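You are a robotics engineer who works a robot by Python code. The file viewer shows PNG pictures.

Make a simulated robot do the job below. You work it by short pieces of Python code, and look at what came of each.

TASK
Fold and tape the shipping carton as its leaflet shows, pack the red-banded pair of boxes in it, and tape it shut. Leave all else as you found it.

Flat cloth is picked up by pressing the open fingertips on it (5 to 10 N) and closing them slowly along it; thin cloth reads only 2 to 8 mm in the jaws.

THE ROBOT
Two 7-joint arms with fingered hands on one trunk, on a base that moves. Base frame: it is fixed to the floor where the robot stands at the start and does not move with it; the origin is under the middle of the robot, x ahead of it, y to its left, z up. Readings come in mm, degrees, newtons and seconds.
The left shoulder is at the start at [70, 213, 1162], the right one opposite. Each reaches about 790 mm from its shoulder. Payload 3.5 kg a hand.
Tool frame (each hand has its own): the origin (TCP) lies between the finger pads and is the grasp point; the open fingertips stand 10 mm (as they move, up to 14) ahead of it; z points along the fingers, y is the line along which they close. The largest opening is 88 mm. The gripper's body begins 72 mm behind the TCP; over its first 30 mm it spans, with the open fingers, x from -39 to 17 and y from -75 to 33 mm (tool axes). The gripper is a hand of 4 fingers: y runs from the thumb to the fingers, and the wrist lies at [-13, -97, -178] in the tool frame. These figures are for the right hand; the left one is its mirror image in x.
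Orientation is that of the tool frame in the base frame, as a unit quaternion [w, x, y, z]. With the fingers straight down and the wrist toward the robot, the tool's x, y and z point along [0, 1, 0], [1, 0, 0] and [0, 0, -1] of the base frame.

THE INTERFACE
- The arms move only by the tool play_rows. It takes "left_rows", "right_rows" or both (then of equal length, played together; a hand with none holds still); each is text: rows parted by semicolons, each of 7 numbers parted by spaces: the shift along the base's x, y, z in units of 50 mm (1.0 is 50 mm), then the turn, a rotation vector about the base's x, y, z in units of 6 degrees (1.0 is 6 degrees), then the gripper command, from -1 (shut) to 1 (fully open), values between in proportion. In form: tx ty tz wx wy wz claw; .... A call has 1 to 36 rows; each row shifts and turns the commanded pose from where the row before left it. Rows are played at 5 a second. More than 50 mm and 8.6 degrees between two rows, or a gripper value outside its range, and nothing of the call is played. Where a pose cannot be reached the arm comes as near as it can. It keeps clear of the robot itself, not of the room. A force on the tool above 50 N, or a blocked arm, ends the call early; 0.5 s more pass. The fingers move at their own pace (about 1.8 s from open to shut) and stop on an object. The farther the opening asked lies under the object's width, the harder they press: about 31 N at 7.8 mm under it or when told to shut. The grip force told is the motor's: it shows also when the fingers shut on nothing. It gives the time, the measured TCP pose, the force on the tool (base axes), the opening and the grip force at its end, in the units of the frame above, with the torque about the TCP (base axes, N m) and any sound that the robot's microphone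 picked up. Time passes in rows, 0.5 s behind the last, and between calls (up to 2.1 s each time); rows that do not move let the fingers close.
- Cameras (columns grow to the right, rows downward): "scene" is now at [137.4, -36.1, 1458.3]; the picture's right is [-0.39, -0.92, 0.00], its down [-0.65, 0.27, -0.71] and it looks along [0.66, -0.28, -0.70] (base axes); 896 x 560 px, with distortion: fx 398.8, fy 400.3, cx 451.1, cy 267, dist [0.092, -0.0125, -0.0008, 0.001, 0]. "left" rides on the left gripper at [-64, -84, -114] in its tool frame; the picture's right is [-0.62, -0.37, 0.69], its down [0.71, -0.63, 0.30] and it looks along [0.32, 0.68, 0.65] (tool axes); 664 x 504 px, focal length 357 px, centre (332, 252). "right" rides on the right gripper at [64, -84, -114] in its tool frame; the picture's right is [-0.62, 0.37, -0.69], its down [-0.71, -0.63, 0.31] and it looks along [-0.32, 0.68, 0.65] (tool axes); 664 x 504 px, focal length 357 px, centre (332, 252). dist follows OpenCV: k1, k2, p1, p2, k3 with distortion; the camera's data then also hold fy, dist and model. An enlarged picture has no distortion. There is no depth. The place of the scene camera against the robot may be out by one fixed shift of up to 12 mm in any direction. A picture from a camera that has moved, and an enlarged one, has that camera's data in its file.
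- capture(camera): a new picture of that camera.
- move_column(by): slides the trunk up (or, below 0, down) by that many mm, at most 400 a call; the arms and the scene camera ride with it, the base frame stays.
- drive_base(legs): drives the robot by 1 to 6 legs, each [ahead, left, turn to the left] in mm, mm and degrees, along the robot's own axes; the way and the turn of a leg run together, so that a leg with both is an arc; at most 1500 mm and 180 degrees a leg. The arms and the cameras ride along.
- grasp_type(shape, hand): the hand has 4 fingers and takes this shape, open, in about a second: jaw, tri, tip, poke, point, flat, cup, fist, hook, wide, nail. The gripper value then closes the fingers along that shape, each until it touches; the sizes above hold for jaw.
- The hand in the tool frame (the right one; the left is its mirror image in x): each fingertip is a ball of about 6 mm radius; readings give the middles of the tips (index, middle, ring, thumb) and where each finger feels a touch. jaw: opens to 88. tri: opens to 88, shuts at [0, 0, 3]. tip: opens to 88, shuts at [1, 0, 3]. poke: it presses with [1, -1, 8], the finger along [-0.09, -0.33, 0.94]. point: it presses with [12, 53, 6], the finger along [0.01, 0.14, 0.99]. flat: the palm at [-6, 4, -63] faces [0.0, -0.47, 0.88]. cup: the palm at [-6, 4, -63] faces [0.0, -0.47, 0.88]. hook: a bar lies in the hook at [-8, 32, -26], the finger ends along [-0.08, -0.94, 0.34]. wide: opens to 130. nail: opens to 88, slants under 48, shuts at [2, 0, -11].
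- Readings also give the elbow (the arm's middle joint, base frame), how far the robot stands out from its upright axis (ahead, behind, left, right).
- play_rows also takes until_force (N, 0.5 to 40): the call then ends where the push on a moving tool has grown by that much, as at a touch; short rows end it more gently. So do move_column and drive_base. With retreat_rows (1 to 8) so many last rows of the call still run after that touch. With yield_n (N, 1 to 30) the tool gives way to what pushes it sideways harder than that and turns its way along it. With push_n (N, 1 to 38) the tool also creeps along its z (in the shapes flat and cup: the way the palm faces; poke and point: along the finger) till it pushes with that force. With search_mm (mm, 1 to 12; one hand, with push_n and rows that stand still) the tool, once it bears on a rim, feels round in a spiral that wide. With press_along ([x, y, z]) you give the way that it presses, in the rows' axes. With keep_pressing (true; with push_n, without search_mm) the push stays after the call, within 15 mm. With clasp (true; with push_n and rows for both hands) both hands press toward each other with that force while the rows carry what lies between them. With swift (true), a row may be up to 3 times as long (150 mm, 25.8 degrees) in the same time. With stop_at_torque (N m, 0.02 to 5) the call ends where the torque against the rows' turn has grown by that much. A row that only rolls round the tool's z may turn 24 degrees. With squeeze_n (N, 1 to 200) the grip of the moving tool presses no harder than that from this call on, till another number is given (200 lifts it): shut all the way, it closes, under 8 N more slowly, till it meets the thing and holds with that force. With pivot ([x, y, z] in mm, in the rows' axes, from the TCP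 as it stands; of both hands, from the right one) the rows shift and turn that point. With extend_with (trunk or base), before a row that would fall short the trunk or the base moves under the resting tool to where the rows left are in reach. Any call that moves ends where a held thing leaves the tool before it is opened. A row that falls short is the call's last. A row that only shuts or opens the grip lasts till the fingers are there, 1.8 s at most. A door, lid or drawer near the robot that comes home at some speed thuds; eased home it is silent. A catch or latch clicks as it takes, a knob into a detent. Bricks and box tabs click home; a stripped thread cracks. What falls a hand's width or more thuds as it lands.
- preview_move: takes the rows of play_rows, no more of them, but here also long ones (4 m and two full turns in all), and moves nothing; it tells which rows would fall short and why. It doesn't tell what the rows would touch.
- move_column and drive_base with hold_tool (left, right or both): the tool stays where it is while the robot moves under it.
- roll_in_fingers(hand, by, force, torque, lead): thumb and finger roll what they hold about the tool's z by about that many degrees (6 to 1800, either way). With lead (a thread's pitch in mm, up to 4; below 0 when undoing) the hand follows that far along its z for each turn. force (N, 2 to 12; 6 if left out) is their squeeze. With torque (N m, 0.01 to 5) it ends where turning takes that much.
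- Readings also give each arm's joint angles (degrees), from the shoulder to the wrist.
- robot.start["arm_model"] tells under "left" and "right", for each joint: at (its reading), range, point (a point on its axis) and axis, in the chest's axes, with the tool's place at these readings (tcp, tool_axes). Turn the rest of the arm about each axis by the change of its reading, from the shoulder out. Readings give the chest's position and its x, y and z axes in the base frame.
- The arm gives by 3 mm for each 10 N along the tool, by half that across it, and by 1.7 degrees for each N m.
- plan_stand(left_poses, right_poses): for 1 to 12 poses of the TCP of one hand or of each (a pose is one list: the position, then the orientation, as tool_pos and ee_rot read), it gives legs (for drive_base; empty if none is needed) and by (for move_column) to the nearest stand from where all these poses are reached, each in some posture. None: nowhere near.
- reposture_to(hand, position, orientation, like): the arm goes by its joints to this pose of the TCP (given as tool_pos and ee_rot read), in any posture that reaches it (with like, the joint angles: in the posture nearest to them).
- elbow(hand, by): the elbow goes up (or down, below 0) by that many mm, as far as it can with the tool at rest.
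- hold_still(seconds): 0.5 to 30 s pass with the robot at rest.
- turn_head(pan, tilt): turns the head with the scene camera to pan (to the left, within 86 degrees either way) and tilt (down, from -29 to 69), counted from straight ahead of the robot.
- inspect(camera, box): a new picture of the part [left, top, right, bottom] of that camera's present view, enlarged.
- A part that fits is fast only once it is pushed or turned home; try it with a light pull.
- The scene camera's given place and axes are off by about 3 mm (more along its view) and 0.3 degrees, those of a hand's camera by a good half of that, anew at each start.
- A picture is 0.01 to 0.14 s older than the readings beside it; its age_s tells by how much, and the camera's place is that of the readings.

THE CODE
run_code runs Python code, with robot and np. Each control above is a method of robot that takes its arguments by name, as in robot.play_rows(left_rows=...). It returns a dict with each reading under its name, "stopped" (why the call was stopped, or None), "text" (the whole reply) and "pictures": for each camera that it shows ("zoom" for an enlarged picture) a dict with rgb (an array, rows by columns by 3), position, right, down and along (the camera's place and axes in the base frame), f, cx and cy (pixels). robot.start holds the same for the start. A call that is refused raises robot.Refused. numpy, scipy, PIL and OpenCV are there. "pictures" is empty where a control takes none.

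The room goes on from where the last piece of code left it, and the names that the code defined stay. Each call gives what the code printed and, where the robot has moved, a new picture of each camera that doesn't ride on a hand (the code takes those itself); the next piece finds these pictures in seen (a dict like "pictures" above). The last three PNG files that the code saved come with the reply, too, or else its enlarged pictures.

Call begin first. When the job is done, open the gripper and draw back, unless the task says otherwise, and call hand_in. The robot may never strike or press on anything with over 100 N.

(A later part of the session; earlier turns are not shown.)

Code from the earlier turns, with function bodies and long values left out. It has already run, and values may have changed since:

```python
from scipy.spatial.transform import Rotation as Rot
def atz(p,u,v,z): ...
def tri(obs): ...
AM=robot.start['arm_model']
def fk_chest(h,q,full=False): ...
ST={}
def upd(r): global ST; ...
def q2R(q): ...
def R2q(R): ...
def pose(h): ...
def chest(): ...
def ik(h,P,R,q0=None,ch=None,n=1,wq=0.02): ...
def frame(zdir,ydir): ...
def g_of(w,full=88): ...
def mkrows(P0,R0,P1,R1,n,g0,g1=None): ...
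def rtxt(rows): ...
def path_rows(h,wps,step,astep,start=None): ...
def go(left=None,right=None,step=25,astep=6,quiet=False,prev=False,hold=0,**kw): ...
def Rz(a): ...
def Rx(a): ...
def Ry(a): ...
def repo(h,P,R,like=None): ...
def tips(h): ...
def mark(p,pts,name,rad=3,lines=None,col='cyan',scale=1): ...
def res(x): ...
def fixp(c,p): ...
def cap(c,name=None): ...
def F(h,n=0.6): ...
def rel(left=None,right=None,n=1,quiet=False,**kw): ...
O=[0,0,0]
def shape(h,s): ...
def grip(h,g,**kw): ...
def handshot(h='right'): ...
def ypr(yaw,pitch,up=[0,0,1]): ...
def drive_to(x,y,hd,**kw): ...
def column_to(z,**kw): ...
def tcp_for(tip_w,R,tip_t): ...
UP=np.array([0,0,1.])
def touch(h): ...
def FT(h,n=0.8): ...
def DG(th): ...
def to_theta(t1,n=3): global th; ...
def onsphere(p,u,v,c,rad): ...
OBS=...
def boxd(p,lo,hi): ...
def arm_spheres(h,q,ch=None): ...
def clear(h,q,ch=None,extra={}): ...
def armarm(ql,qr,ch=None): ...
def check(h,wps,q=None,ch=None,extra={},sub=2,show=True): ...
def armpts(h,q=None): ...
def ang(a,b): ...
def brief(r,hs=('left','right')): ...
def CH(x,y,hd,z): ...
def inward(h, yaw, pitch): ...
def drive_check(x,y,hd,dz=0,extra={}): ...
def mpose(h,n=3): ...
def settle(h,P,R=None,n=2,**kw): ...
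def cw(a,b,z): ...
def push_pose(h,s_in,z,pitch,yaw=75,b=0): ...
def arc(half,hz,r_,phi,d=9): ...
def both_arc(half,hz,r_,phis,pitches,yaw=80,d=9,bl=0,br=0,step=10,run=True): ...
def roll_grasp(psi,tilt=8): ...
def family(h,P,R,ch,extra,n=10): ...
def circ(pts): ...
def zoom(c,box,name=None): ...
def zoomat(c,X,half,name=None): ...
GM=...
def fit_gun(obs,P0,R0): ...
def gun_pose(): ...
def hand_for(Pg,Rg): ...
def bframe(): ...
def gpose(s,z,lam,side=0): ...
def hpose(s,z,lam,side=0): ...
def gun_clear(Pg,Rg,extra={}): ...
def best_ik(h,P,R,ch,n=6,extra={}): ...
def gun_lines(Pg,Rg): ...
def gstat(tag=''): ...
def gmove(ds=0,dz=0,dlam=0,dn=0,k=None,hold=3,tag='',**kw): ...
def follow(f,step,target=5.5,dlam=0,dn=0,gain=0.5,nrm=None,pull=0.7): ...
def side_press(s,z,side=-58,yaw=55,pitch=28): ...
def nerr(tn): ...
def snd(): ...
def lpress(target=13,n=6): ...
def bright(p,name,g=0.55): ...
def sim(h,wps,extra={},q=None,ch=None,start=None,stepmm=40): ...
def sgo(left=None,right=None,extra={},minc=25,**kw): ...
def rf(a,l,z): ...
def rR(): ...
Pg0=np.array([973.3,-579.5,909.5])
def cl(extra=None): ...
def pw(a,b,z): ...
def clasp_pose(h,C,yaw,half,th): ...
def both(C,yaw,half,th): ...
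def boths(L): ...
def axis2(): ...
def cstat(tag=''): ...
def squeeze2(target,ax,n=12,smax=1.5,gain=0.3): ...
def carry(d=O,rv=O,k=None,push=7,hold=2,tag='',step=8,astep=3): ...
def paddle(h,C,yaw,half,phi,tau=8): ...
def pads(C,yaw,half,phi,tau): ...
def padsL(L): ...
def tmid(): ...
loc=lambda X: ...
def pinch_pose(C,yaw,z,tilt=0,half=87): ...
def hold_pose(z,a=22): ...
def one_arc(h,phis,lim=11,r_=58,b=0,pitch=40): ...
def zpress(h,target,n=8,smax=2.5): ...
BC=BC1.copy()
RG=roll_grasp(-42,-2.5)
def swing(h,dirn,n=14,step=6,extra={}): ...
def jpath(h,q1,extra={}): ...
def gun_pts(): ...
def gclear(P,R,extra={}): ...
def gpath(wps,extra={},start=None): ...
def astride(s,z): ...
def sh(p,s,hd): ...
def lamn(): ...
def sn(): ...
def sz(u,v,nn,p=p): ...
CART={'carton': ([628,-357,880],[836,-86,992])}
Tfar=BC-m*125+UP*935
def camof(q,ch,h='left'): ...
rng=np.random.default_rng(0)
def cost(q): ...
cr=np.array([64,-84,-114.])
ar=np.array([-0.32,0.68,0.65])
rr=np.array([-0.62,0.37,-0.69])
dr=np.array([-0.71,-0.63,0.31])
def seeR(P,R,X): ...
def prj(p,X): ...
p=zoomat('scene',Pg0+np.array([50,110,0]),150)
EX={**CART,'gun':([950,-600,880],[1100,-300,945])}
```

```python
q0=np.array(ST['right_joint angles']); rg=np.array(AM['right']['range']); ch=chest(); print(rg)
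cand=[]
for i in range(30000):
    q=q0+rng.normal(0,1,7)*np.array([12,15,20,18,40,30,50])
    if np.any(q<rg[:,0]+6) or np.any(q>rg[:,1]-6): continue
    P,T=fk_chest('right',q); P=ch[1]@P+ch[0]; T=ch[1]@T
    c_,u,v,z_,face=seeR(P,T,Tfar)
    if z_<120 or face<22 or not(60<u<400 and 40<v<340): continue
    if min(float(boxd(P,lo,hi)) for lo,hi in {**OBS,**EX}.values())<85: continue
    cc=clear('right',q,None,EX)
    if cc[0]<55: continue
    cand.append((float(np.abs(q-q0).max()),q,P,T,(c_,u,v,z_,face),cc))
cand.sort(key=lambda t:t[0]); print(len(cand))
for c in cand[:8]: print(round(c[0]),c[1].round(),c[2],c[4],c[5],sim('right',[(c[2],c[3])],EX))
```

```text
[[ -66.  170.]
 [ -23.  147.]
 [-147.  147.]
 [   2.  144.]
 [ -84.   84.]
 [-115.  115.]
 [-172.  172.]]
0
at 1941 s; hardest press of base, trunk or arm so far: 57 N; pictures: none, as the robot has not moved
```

```python
Cm=np.stack([rr,dr,ar],1); U_,S_,V_=np.linalg.svd(Cm); Cm=U_@V_
cand=[]
for cpos in [(980,-450,1120),(950,-470,1130),(900,-470,1150),(1000,-430,1080),(850,-450,1170),(950,-430,1180)]:
  cpos=np.array(cpos,float); d=Tfar-cpos; d/=np.linalg.norm(d)
  for (u,v) in [(330,340),(200,330),(120,250),(300,200)]:
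    dc=Cm@np.array([(u-332)/357,(v-252)/357,1]); dc/=np.linalg.norm(dc)
    Ra=Rot.align_vectors([d],[dc])[0]
    for roll in range(0,360,20):
        R=(Rot.from_rotvec(d*np.radians(roll))*Ra).as_matrix(); P=cpos-R@cr
        if R[2,2]>0.1: continue
        if min(float(boxd(P,lo,hi)) for lo,hi in {**OBS,**EX}.values())<70: continue
        e,q,_=ik('right',P,R,q0=np.array([109,8,31,38,70,-17,13.]))[0]
        if e>1: continue
        cc=clear('right',q,None,EX)
        if cc[0]>=45: cand.append((float(np.abs(q-q0).max()),q,P,R,seeR(P,R,Tfar),cc))
cand.sort(key=lambda t:t[0]); print(len(cand))
for c in cand[:10]: print(round(c[0]),c[1].round(),c[2],c[4],c[5],sim('right',[(c[2],c[3])],EX))
```

```text
78
72 [115.  19. -14.  39.  37. -81. -24.] [ 760.9 -424.4 1045.3] (array([ 850., -450., 1170.]), 199, 331, 253, 25) (57, 'upper', 'light') (0.0, (55, 'upper', 'light'), [array([109,  19, -14,  29,  50, -86, -37])])
73 [114.  10. -12.  39.  30. -91. -13.] [ 863.6 -390.9 1056.9] (array([ 950., -430., 1180.]), 330, 340, 317, 19) (58, 'upper', 'light') (0.0, (61, 'upper', 'light'), [array([109,   9, -14,  30,  44, -97, -26])])
77 [104.  24. -13.  19.  10. -96. -19.] [ 771.6 -432.6 1037. ] (array([ 850., -450., 1170.]), 199, 331, 253, 25) (68, 'wr', 'wall') (0.0, (68, 'upper', 'light'), [array([101,  24, -12,  14,  15, -98, -24])])
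79 [116.   1. -21.  43.  51. -77. -20.] [ 826.  -418.6 1087. ] (array([ 950., -430., 1180.]), 199, 331, 300, 19) (50, 'fore', 'light') (0.0, (37, 'fore', 'light'), [array([109,   1, -24,  32,  64, -83, -33])])
84 [108.   5. -26.  29.  34. -90. -26.] [ 833.2 -429.  1077.5] (array([ 950., -430., 1180.]), 199, 331, 300, 19) (80, 'fore', 'light') (0.0, (55, 'fore', 'light'), [array([106,   5, -27,  25,  38, -92, -30])])
85 [112.   1. -27.  47.  58. -79.   8.] [ 785.2 -406.2 1067. ] (array([ 900., -470., 1150.]), 199, 331, 266, 29) (67, 'upper', 'light') (0.0, (37, 'fore', 'light'), [array([108,   1, -29,  40,  67, -82,  -1])])
86 [111.   6. -28.  41.  43. -83.   0.] [ 783.4 -420.3 1060.1] (array([ 900., -470., 1150.]), 199, 331, 266, 29) (69, 'upper', 'light') (0.0, (48, 'fore', 'light'), [array([105,   6, -30,  31,  56, -89, -12])])
86 [106.  12. -28.  28.  23. -92.  -2.] [ 786.3 -432.8 1050.8] (array([ 900., -470., 1150.]), 199, 331, 266, 29) (83, 'wr', 'wall') (0.0, (59, 'upper', 'light'), [array([101,  13, -29,  20,  32, -97, -10])])
87 [ 112.    8.  -28.   42.   31. -105.   20.] [ 820.8 -364.8 1067.5] (array([ 900., -470., 1150.]), 300, 200, 285, 29) (64, 'upper', 'light') (0.0, (53, 'upper', 'light'), [array([ 107,    7,  -33,   36,   42, -111,    6])])
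87 [121.  -7. -10.  60.  82. -59.  23.] [ 829.  -374.9 1099.6] (array([ 950., -430., 1180.]), 199, 331, 300, 19) (49, 'fore', 'light') (0.0, (18, 'fore', 'light'), [array([121,  -7, -10,  60,  82, -59,  23])])
at 1941 s; hardest press of base, trunk or arm so far: 57 N; pictures: none, as the robot has not moved
```

```python
Pt,Rt=cand[7][2],cand[7][3]
rel(right=[([-20,0,60],O,None,4)],quiet=True); column_to(1163)
P0,R0=pose('right'); rv=Rot.from_matrix(Rt@R0.T).as_rotvec(); print(P0,np.degrees(np.linalg.norm(rv)),sim('right',[(Pt,Rt)],EX))
Pstart,Rstart=P0,R0
for k in range(1,7):
    w=(P0+(Pt-P0)*k/6,Rot.from_rotvec(rv*k/6).as_matrix()@R0)
    sgo(right=[w],extra=EX,minc=40,step=15,astep=4,quiet=True,until_force=8)
    c_=clear('right',ST['right_joint angles'],None,EX); print(k,c_,ST['right_joint angles'],ST['stopped'],ST['chest position'][2])
    if c_[0]<40 or ST['stopped']: break
bright(cap('right'),'a.png')
```

```text
chest [918.6, 244.2, 1164.8] None
[1028.6 -474.4 1022.6] 84.59988886039848 (0.0, (60, 'fore', 'light'), [array([ 104,   13,  -32,   19,   28, -100,   -8])])
sim right 0.0 (75, 'upper', 'light') [116  31  54  56  51 -23 -60]
1 (73, 'fore', 'light') [116.6, 31.9, 54.0, 57.6, 50.4, -21.9, -59.4] None 1164.8
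sim right 0.0 (62, 'fore', 'light') [118  27  48  49  61 -28 -56]
2 (61, 'fore', 'light') [118.3, 27.0, 48.3, 50.7, 61.3, -27.4, -55.9] None 1164.8
sim right 0.0 (61, 'fore', 'light') [117  18  34  37  69 -41 -55]
3 (62, 'fore', 'light') [116.6, 19.1, 38.5, 36.3, 72.5, -38.0, -58.2] None 1163.4
sim right 0.0 (75, 'fore', 'light') [113  11   5  30  63 -66 -46]
4 (83, 'fore', 'light') [113.7, 10.8, 7.4, 29.5, 66.9, -64.8, -49.1] None 1163.6
sim right 0.0 (95, 'palm', 'wall') [109   9 -18  26  49 -86 -30]
5 (98, 'palm', 'wall') [110.2, 8.8, -16.5, 27.9, 52.4, -84.1, -32.7] None 1163.6
sim right 0.0 (83, 'wr', 'wall') [ 103   13  -32   18   29 -101  -10]
6 (85, 'wr', 'wall') [104.0, 12.5, -32.5, 19.3, 31.3, -100.5, -11.6] None 1163.6
at 1957 s; hardest press of base, trunk or arm so far: 57 N; pictures: scene, a.png
```

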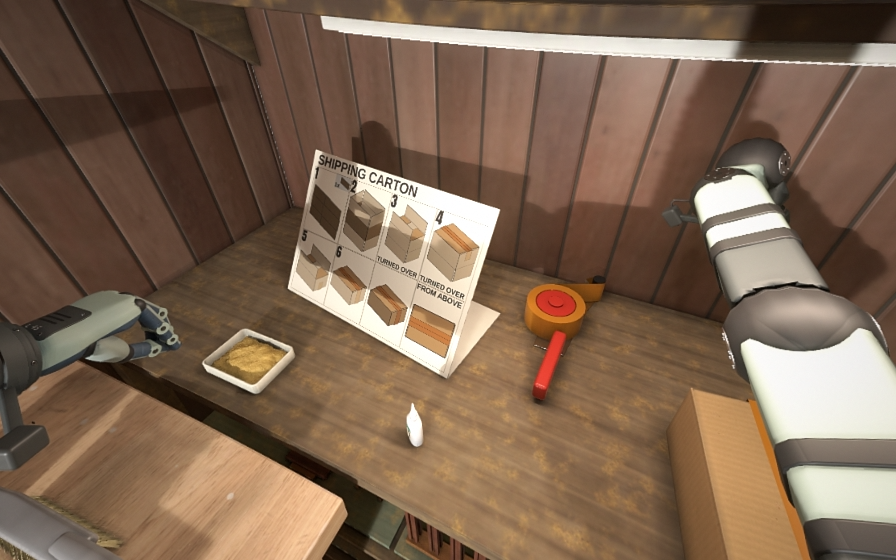

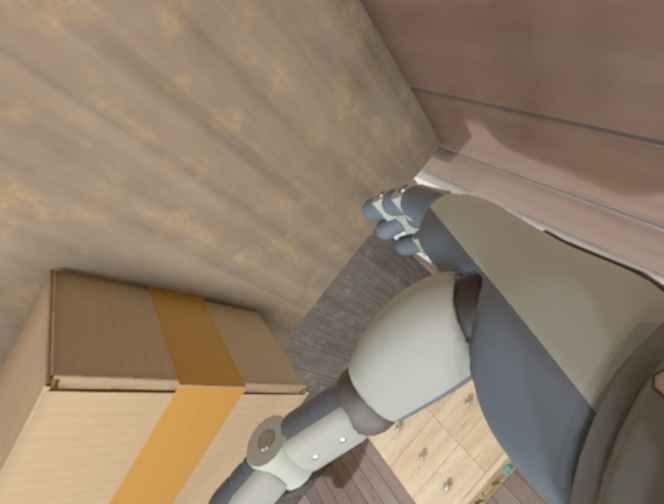

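```python
p=zoom('right',[120,270,290,400]); bright(p,'a.png'); pfar=p
p2=zoom('right',[40,250,340,480]); bright(p2,'b.png')
```

```text
at 1957 s; hardest press of base, trunk or arm so far: 57 N; pictures: a.png, b.png
```

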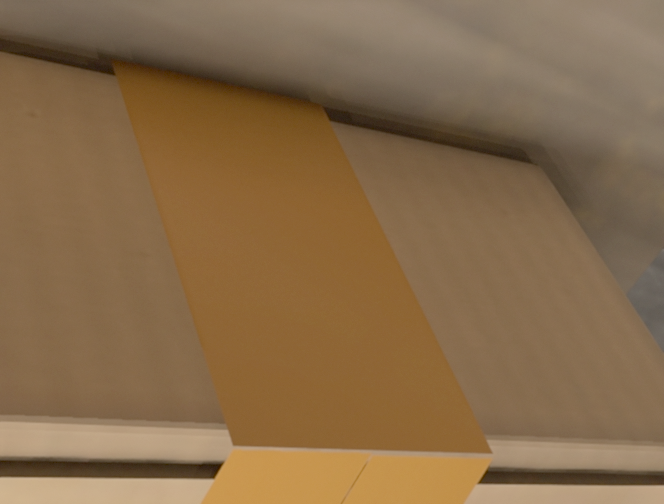

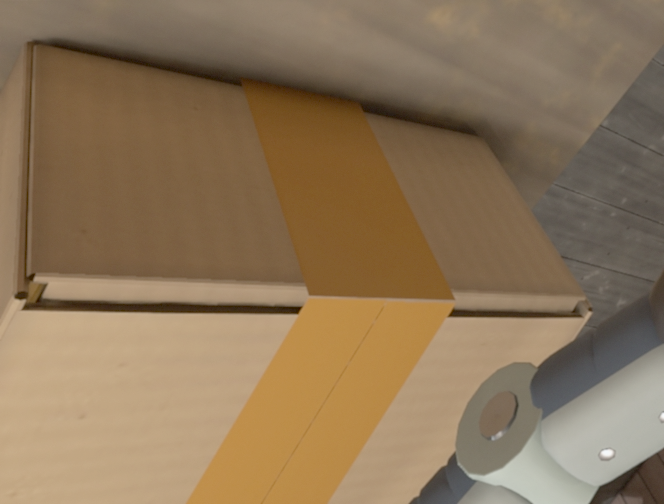

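```python
for k in range(5,-1,-1):
    w=(Pstart+(Pt-Pstart)*k/6,Rot.from_rotvec(rv*k/6).as_matrix()@Rstart)
    sgo(right=[w],extra=EX,minc=40,step=15,astep=4,quiet=True,until_force=8)
    c_=clear('right',ST['right_joint angles'],None,EX); print(k,c_,ST['right_joint angles'],ST['stopped'])
    if c_[0]<40 or ST['stopped']: break
c_=drive_check(920,470,-60.5,extra=EX); print(c_)
if k==0 and c_[0]>=30:
    drive_to(920,470,-60.5); print(pose('right')[0],snd())
```

```text
sim right 0.0 (94, 'wr', 'wall') [110   9 -17  28  47 -85 -28]
5 (85, 'fore', 'light') [114.3, 8.7, -15.8, 35.3, 42.1, -80.5, -22.8] None
sim right 0.0 (56, 'fore', 'light') [121  11   0  46  43 -64 -26]
4 (53, 'fore', 'light') [122.0, 11.5, 0.8, 46.1, 44.9, -63.4, -27.7] None
sim right 0.0 (40, 'fore', 'light') [126  16  12  55  39 -50 -29]
3 (39, 'fore', 'light') [126.6, 16.6, 12.1, 55.7, 39.9, -49.2, -29.0] None
(38, 'fore', 'light', 'right')
at 1963 s; hardest press of base, trunk or arm so far: 57 N; pictures: scene
```

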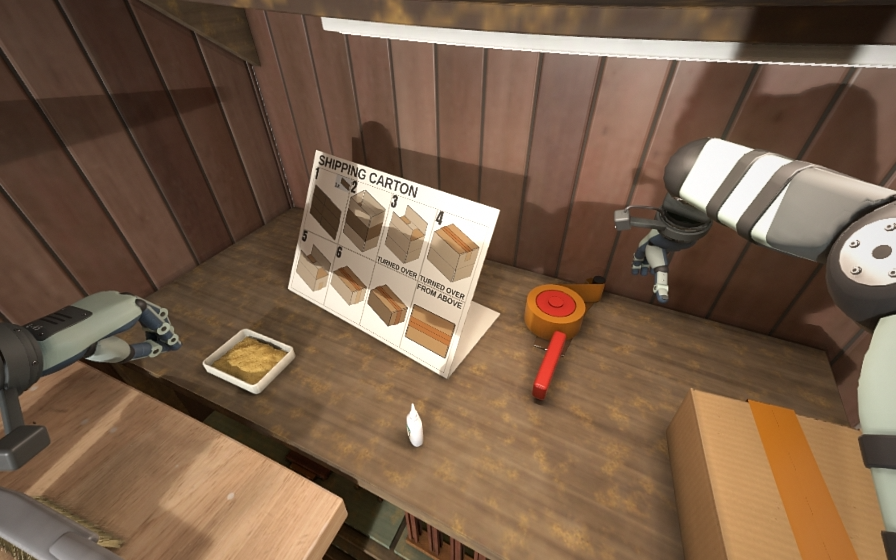

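```python
print(drive_check(920,520,-60.5,dz=-18,extra=EX),pose('right')[0])
column_to(ST['chest position'][2]-18)
c_=drive_check(920,560,-60.5,extra=EX); print(c_)
if c_[0]>=30:
    drive_to(920,440,-60.5); print(pose('right')[0],snd(),cl(EX))
```

```text
(56, 'fore', 'light', 'right') [ 907.7 -453.7 1033.7]
chest [919.3, 244.5, 1146.7] None
(56, 'fore', 'light', 'right')
base [918.6, 439.8, -61.4] None chest [918.9, 438.2, 1147.1]
clear L (226, 'upper', 'wb') R (94, 'palm', 'carton') arm-arm (310, 'upper', 'upper')
[ 900.3 -258.8 1016.9] [] None
at 1966 s; hardest press of base, trunk or arm so far: 57 N; pictures: scene
```

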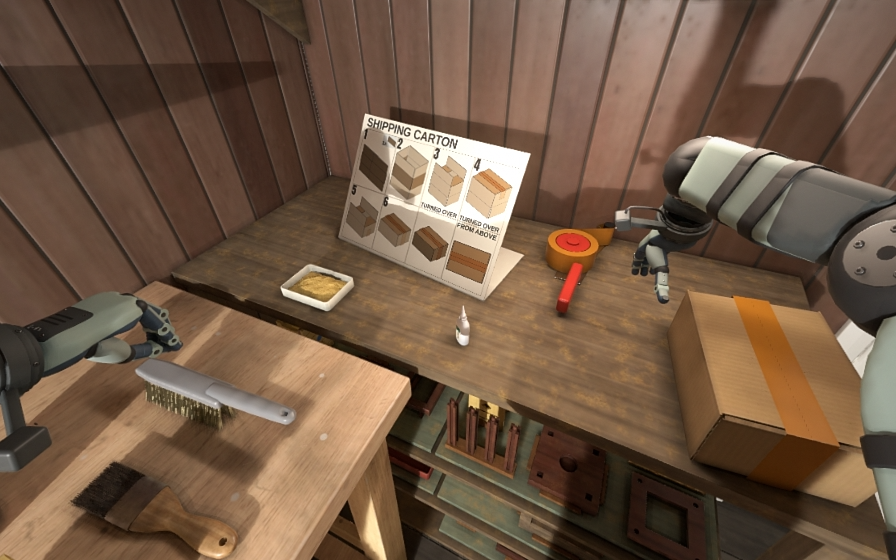

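```python
P0,R0=pose('right')
opts=[]
for a_,l_,z_,yaw,pit in [(430,-300,1100,25,25),(430,-300,1080,10,10),(400,-330,1100,25,0),(450,-330,1100,0,0)]:
    w=[(P0+np.array([0,60,40]),R0),(rf(a_,l_,z_),rR()@inward('right',yaw,pit))]
    r_=sim('right',w,EX); print(w[1][0],r_); opts.append((w,r_))
bright(zoomat('scene',np.array([1270,-340,1020.]),210),'a.png')
```

```text
[ 861.   -81.3 1100. ] (0.0, (88, 'fore', 'light'), [array([140,  20,  18,  75,  48, -42, -28]), array([168,  99,  51, 132,  64,  -3, -72])])
[ 861.   -81.3 1080. ] (0.0, (88, 'fore', 'light'), [array([140,  20,  18,  75,  48, -42, -28]), array([168,  77,  43, 132,  68,   1, -46])])
[ 820.3  -69.4 1100. ] (0.0, (88, 'fore', 'light'), [array([140,  20,  18,  75,  48, -42, -28]), array([168,  78,  49, 120,  78, -19, -69])])
[ 844.3 -113.3 1100. ] (0.0, (88, 'fore', 'light'), [array([140,  20,  18,  75,  48, -42, -28]), array([164,  63,  42, 118,  71,  -8, -41])])
at 1966 s; hardest press of base, trunk or arm so far: 57 N; pictures: a.png
```

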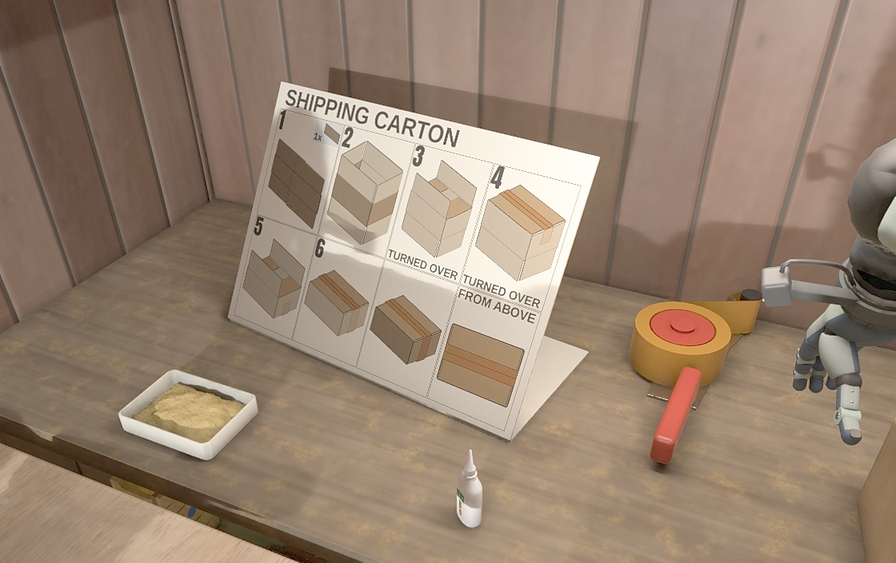

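```python
r=upd(robot.turn_head(pan=86,tilt=45)); p=cap('scene'); bright(p,'a.png')
print([ (k,ST[k]) for k in ST if 'stands' in k or 'out' in k])
for uv in [(200,300),(300,330),(450,330),(100,400),(200,450)]:
    print(uv,atz(p,uv[0],uv[1],0))
```

```text
[('stands out', [692.0, 265.0, 572.0, 402.0])]
(200, 300) [1672.6 1991.9    0. ]
(300, 330) [1717.3 1471.3    0. ]
(450, 330) [1982.6  874.1    0. ]
(100, 400) [1186.2 1920.2    0. ]
(200, 450) [1191.7 1447.3    0. ]
at 1968 s; hardest press of base, trunk or arm so far: 57 N; pictures: scene, a.png
```

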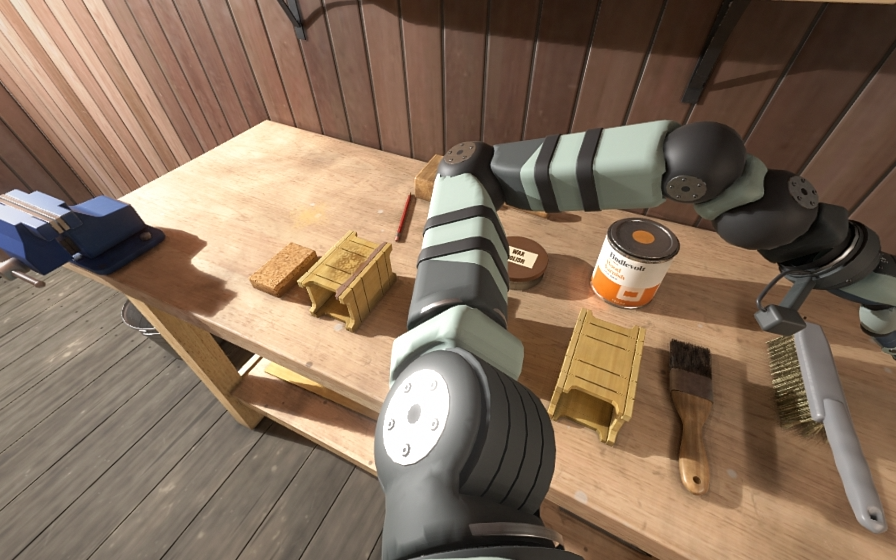

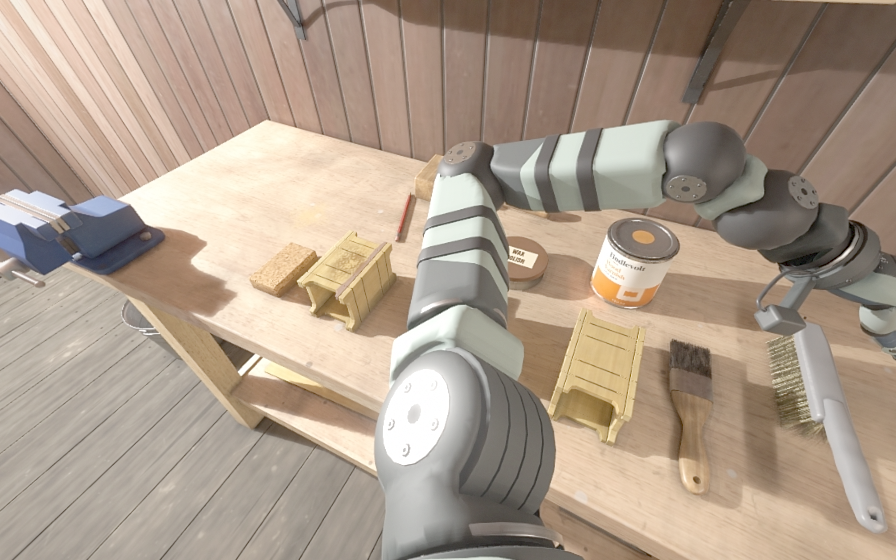

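```python
r=upd(robot.turn_head(pan=-25,tilt=35))
c_=drive_check(915,660,-61.4,extra=EX); print(c_)
if c_[0]>=30:
    drive_to(915,660,-61.4); print(pose('right')[0],snd())
    c_=drive_check(780,660,-61.4,dz=80,extra=EX); print(c_)
    if c_[0]>=40:
        column_to(ST['chest position'][2]+80); drive_to(780,660,-61.4)
grip('left',1,squeeze_n=200); rel(left=[(O,O,1,8)],quiet=True)
print(pose('right')[0],pose('left')[0],ST['left_width'],ST['right_width'],snd())
bright(zoomat('scene',BC+UP*940,200),'a.png')
```

```text
(48, 'tip', 'carton', 'right')
base [915.2, 657.2, -61.3] None chest [916.8, 657.3, 1146.5]
[ 895.3  -40.  1018.2] []
(86, 'tip', 'carton', 'right')
chest [916.8, 657.6, 1226.6] None
base [856.5, 658.1, -61.5] stopped in leg 1: the robot was blocked (the scanner: something stands in the base's way); the commanded pose is now the measured one chest [858.1, 656.9, 1227.0]
[ 837.7  -39.8 1096.9] [1348.7  365.2 1164.7] 80.3 128.8 []
at 1987 s; hardest press of base, trunk or arm so far: 57 N; pictures: scene, a.png
```

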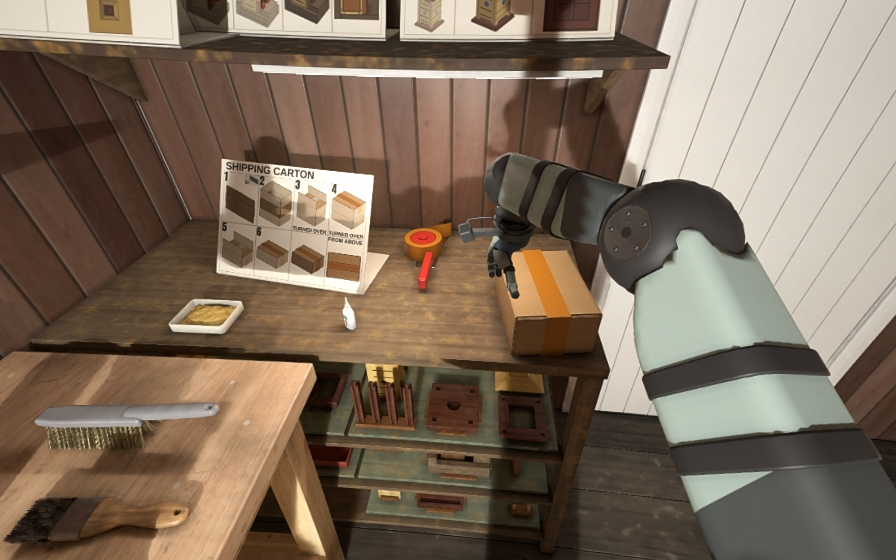

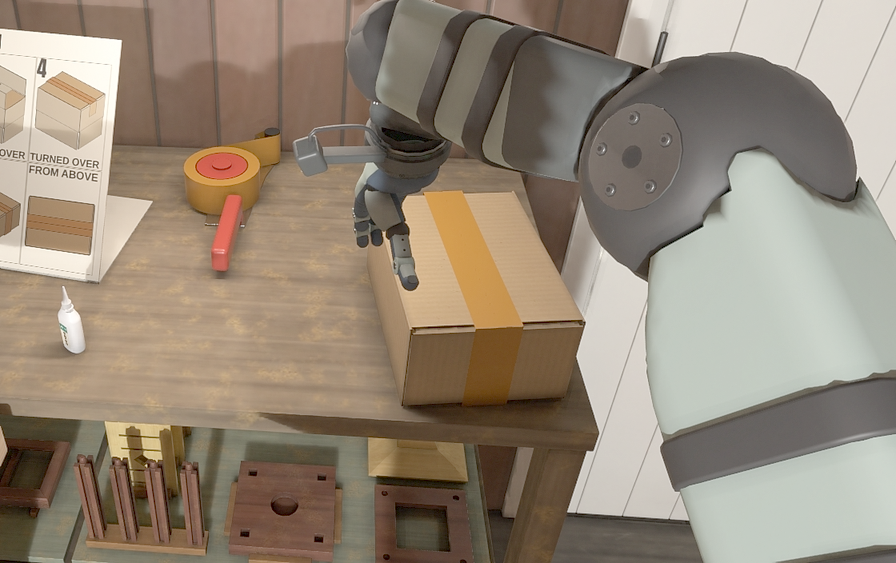

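```python
P0,R0=pose('right')
w=[(P0+np.array([110,70,20]),R0)]
print(sim('right',w,EX))
sgo(right=w,extra=EX,step=15,quiet=True); print(pose('right')[0],ST['right_joint angles'])
r=upd(robot.turn_head(pan=-86,tilt=62)); p=cap('scene'); bright(p,'a.png')
bright(cap('left'),'b.png'); bright(cap('right'),'c.png')
```

```text
(0.0, (161, 'palm', 'carton'), [array([130,   7,  25,  63,  50, -46, -21])])
sim right 0.0 (161, 'palm', 'carton') [130   7  25  63  50 -46 -21]
[ 947.6   31.2 1117.3] [130.9, 7.6, 24.5, 64.3, 49.1, -45.2, -19.6]
at 1995 s; hardest press of base, trunk or arm so far: 57 N; pictures: scene, a.png, b.png, c.png
```

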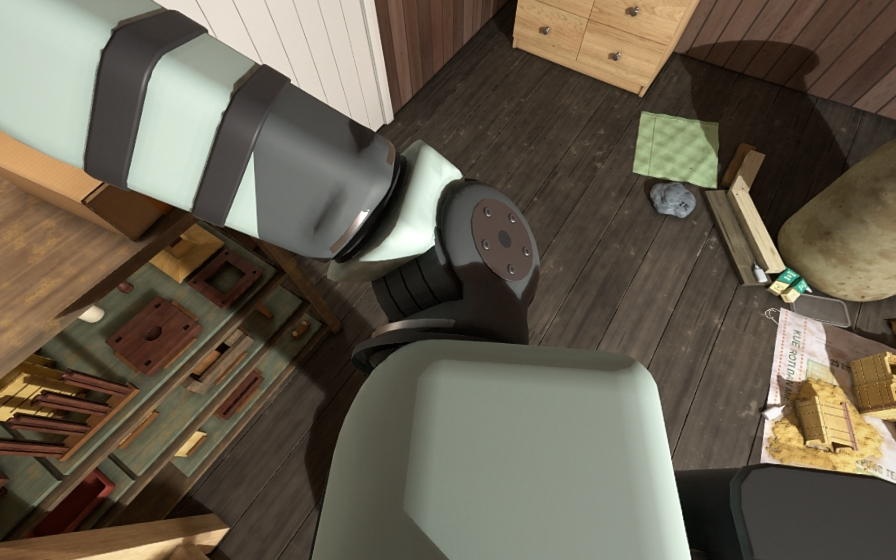

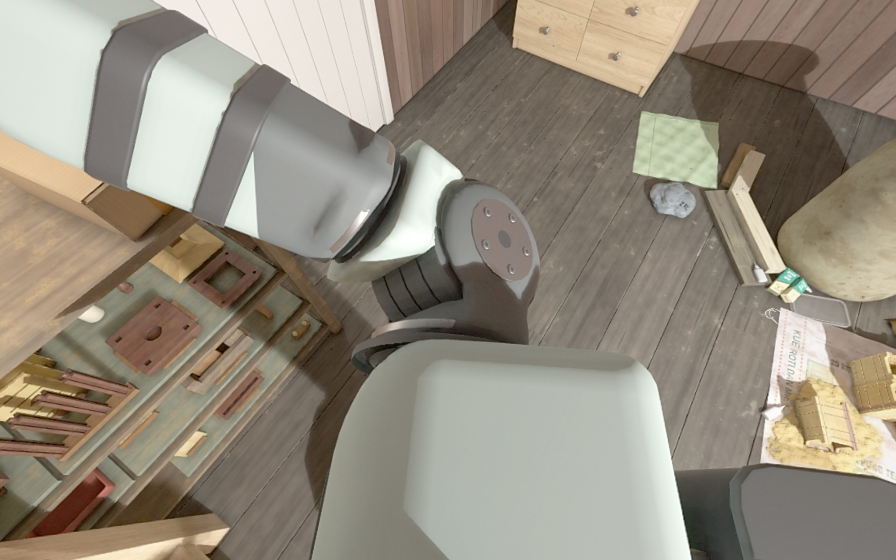

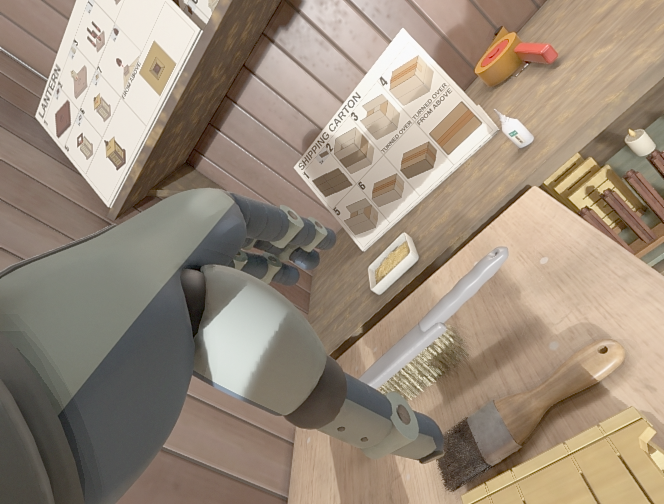

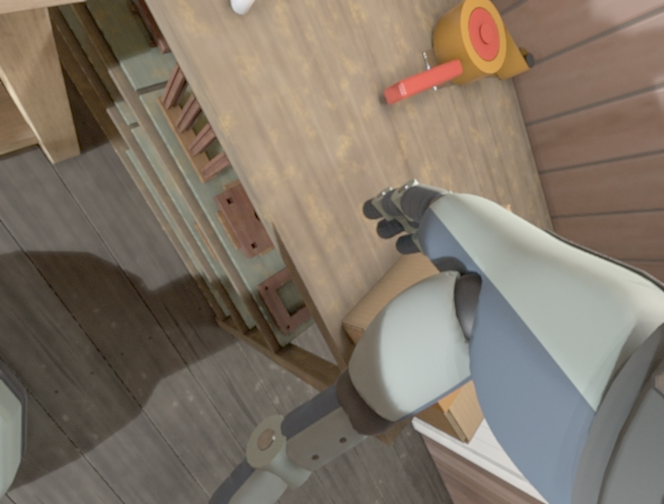

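```python
r=upd(robot.turn_head(pan=-25,tilt=33)); r=upd(robot.hold_still(seconds=5)); print(snd(),ST['left_width'],ST['right_width'],pose('right')[0],pose('left')[0])
bright(zoomat('scene',BC+UP*940,190),'a.png')
bright(zoomat('scene',np.array([1150,-350,950.]),380),'b.png')
```

```text
[] 80.3 128.8 [ 948.    30.8 1117.7] [1348.6  365.7 1164.6]
at 2005 s; hardest press of base, trunk or arm so far: 57 N; pictures: scene, a.png, b.png
```

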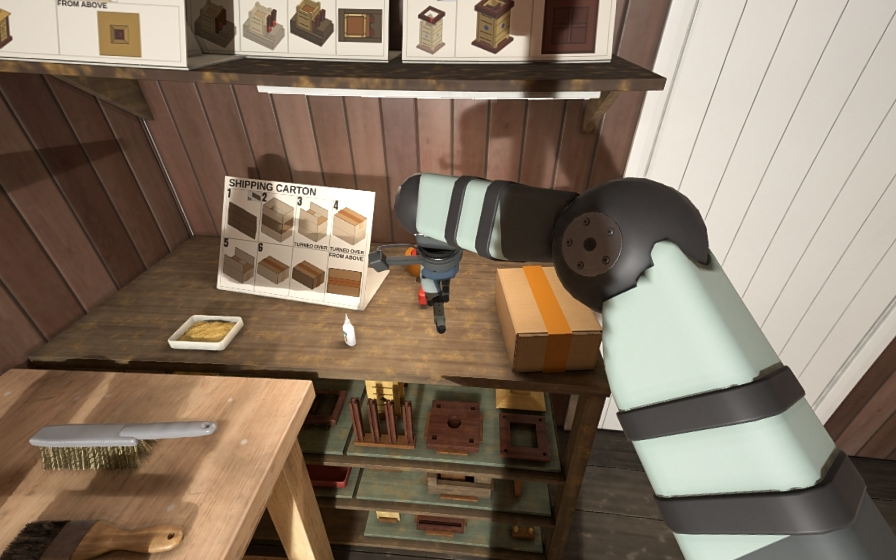

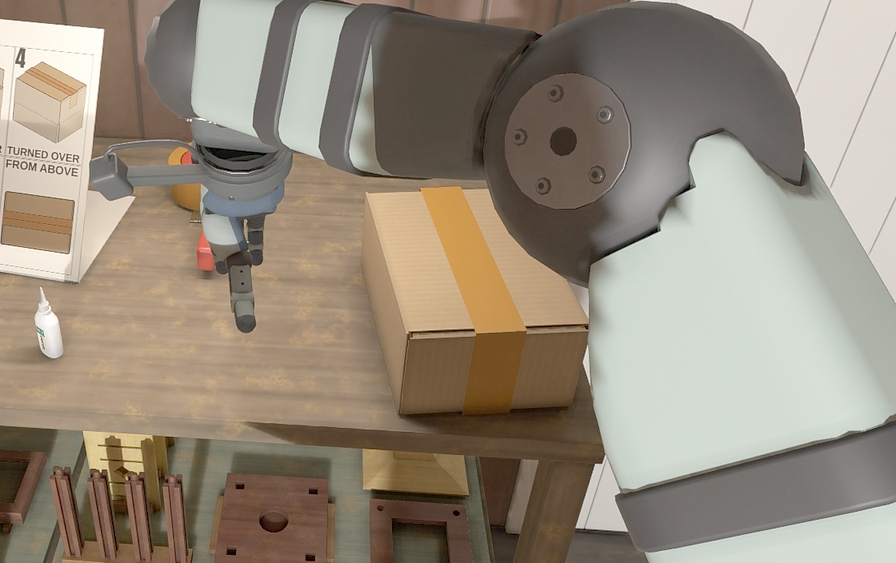

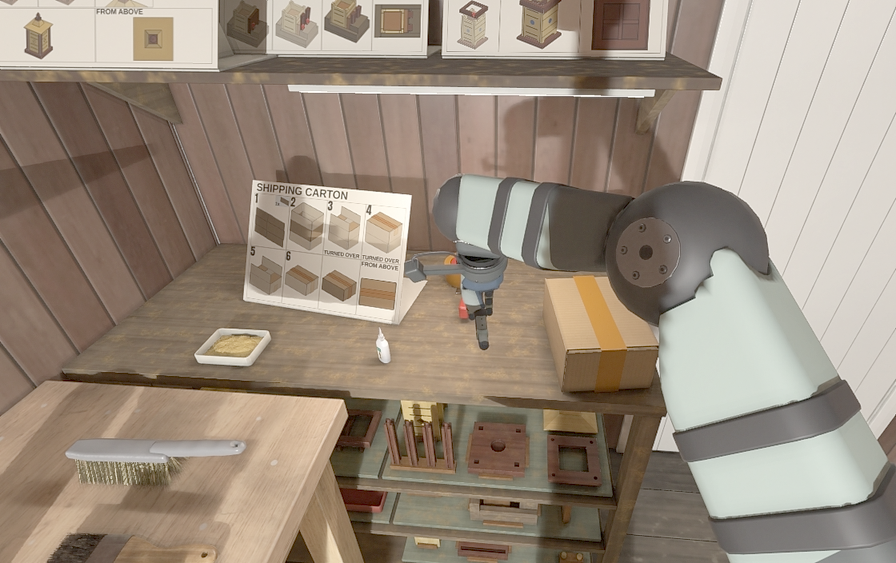

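Request:
hand_in()

```text
Handed in.
```

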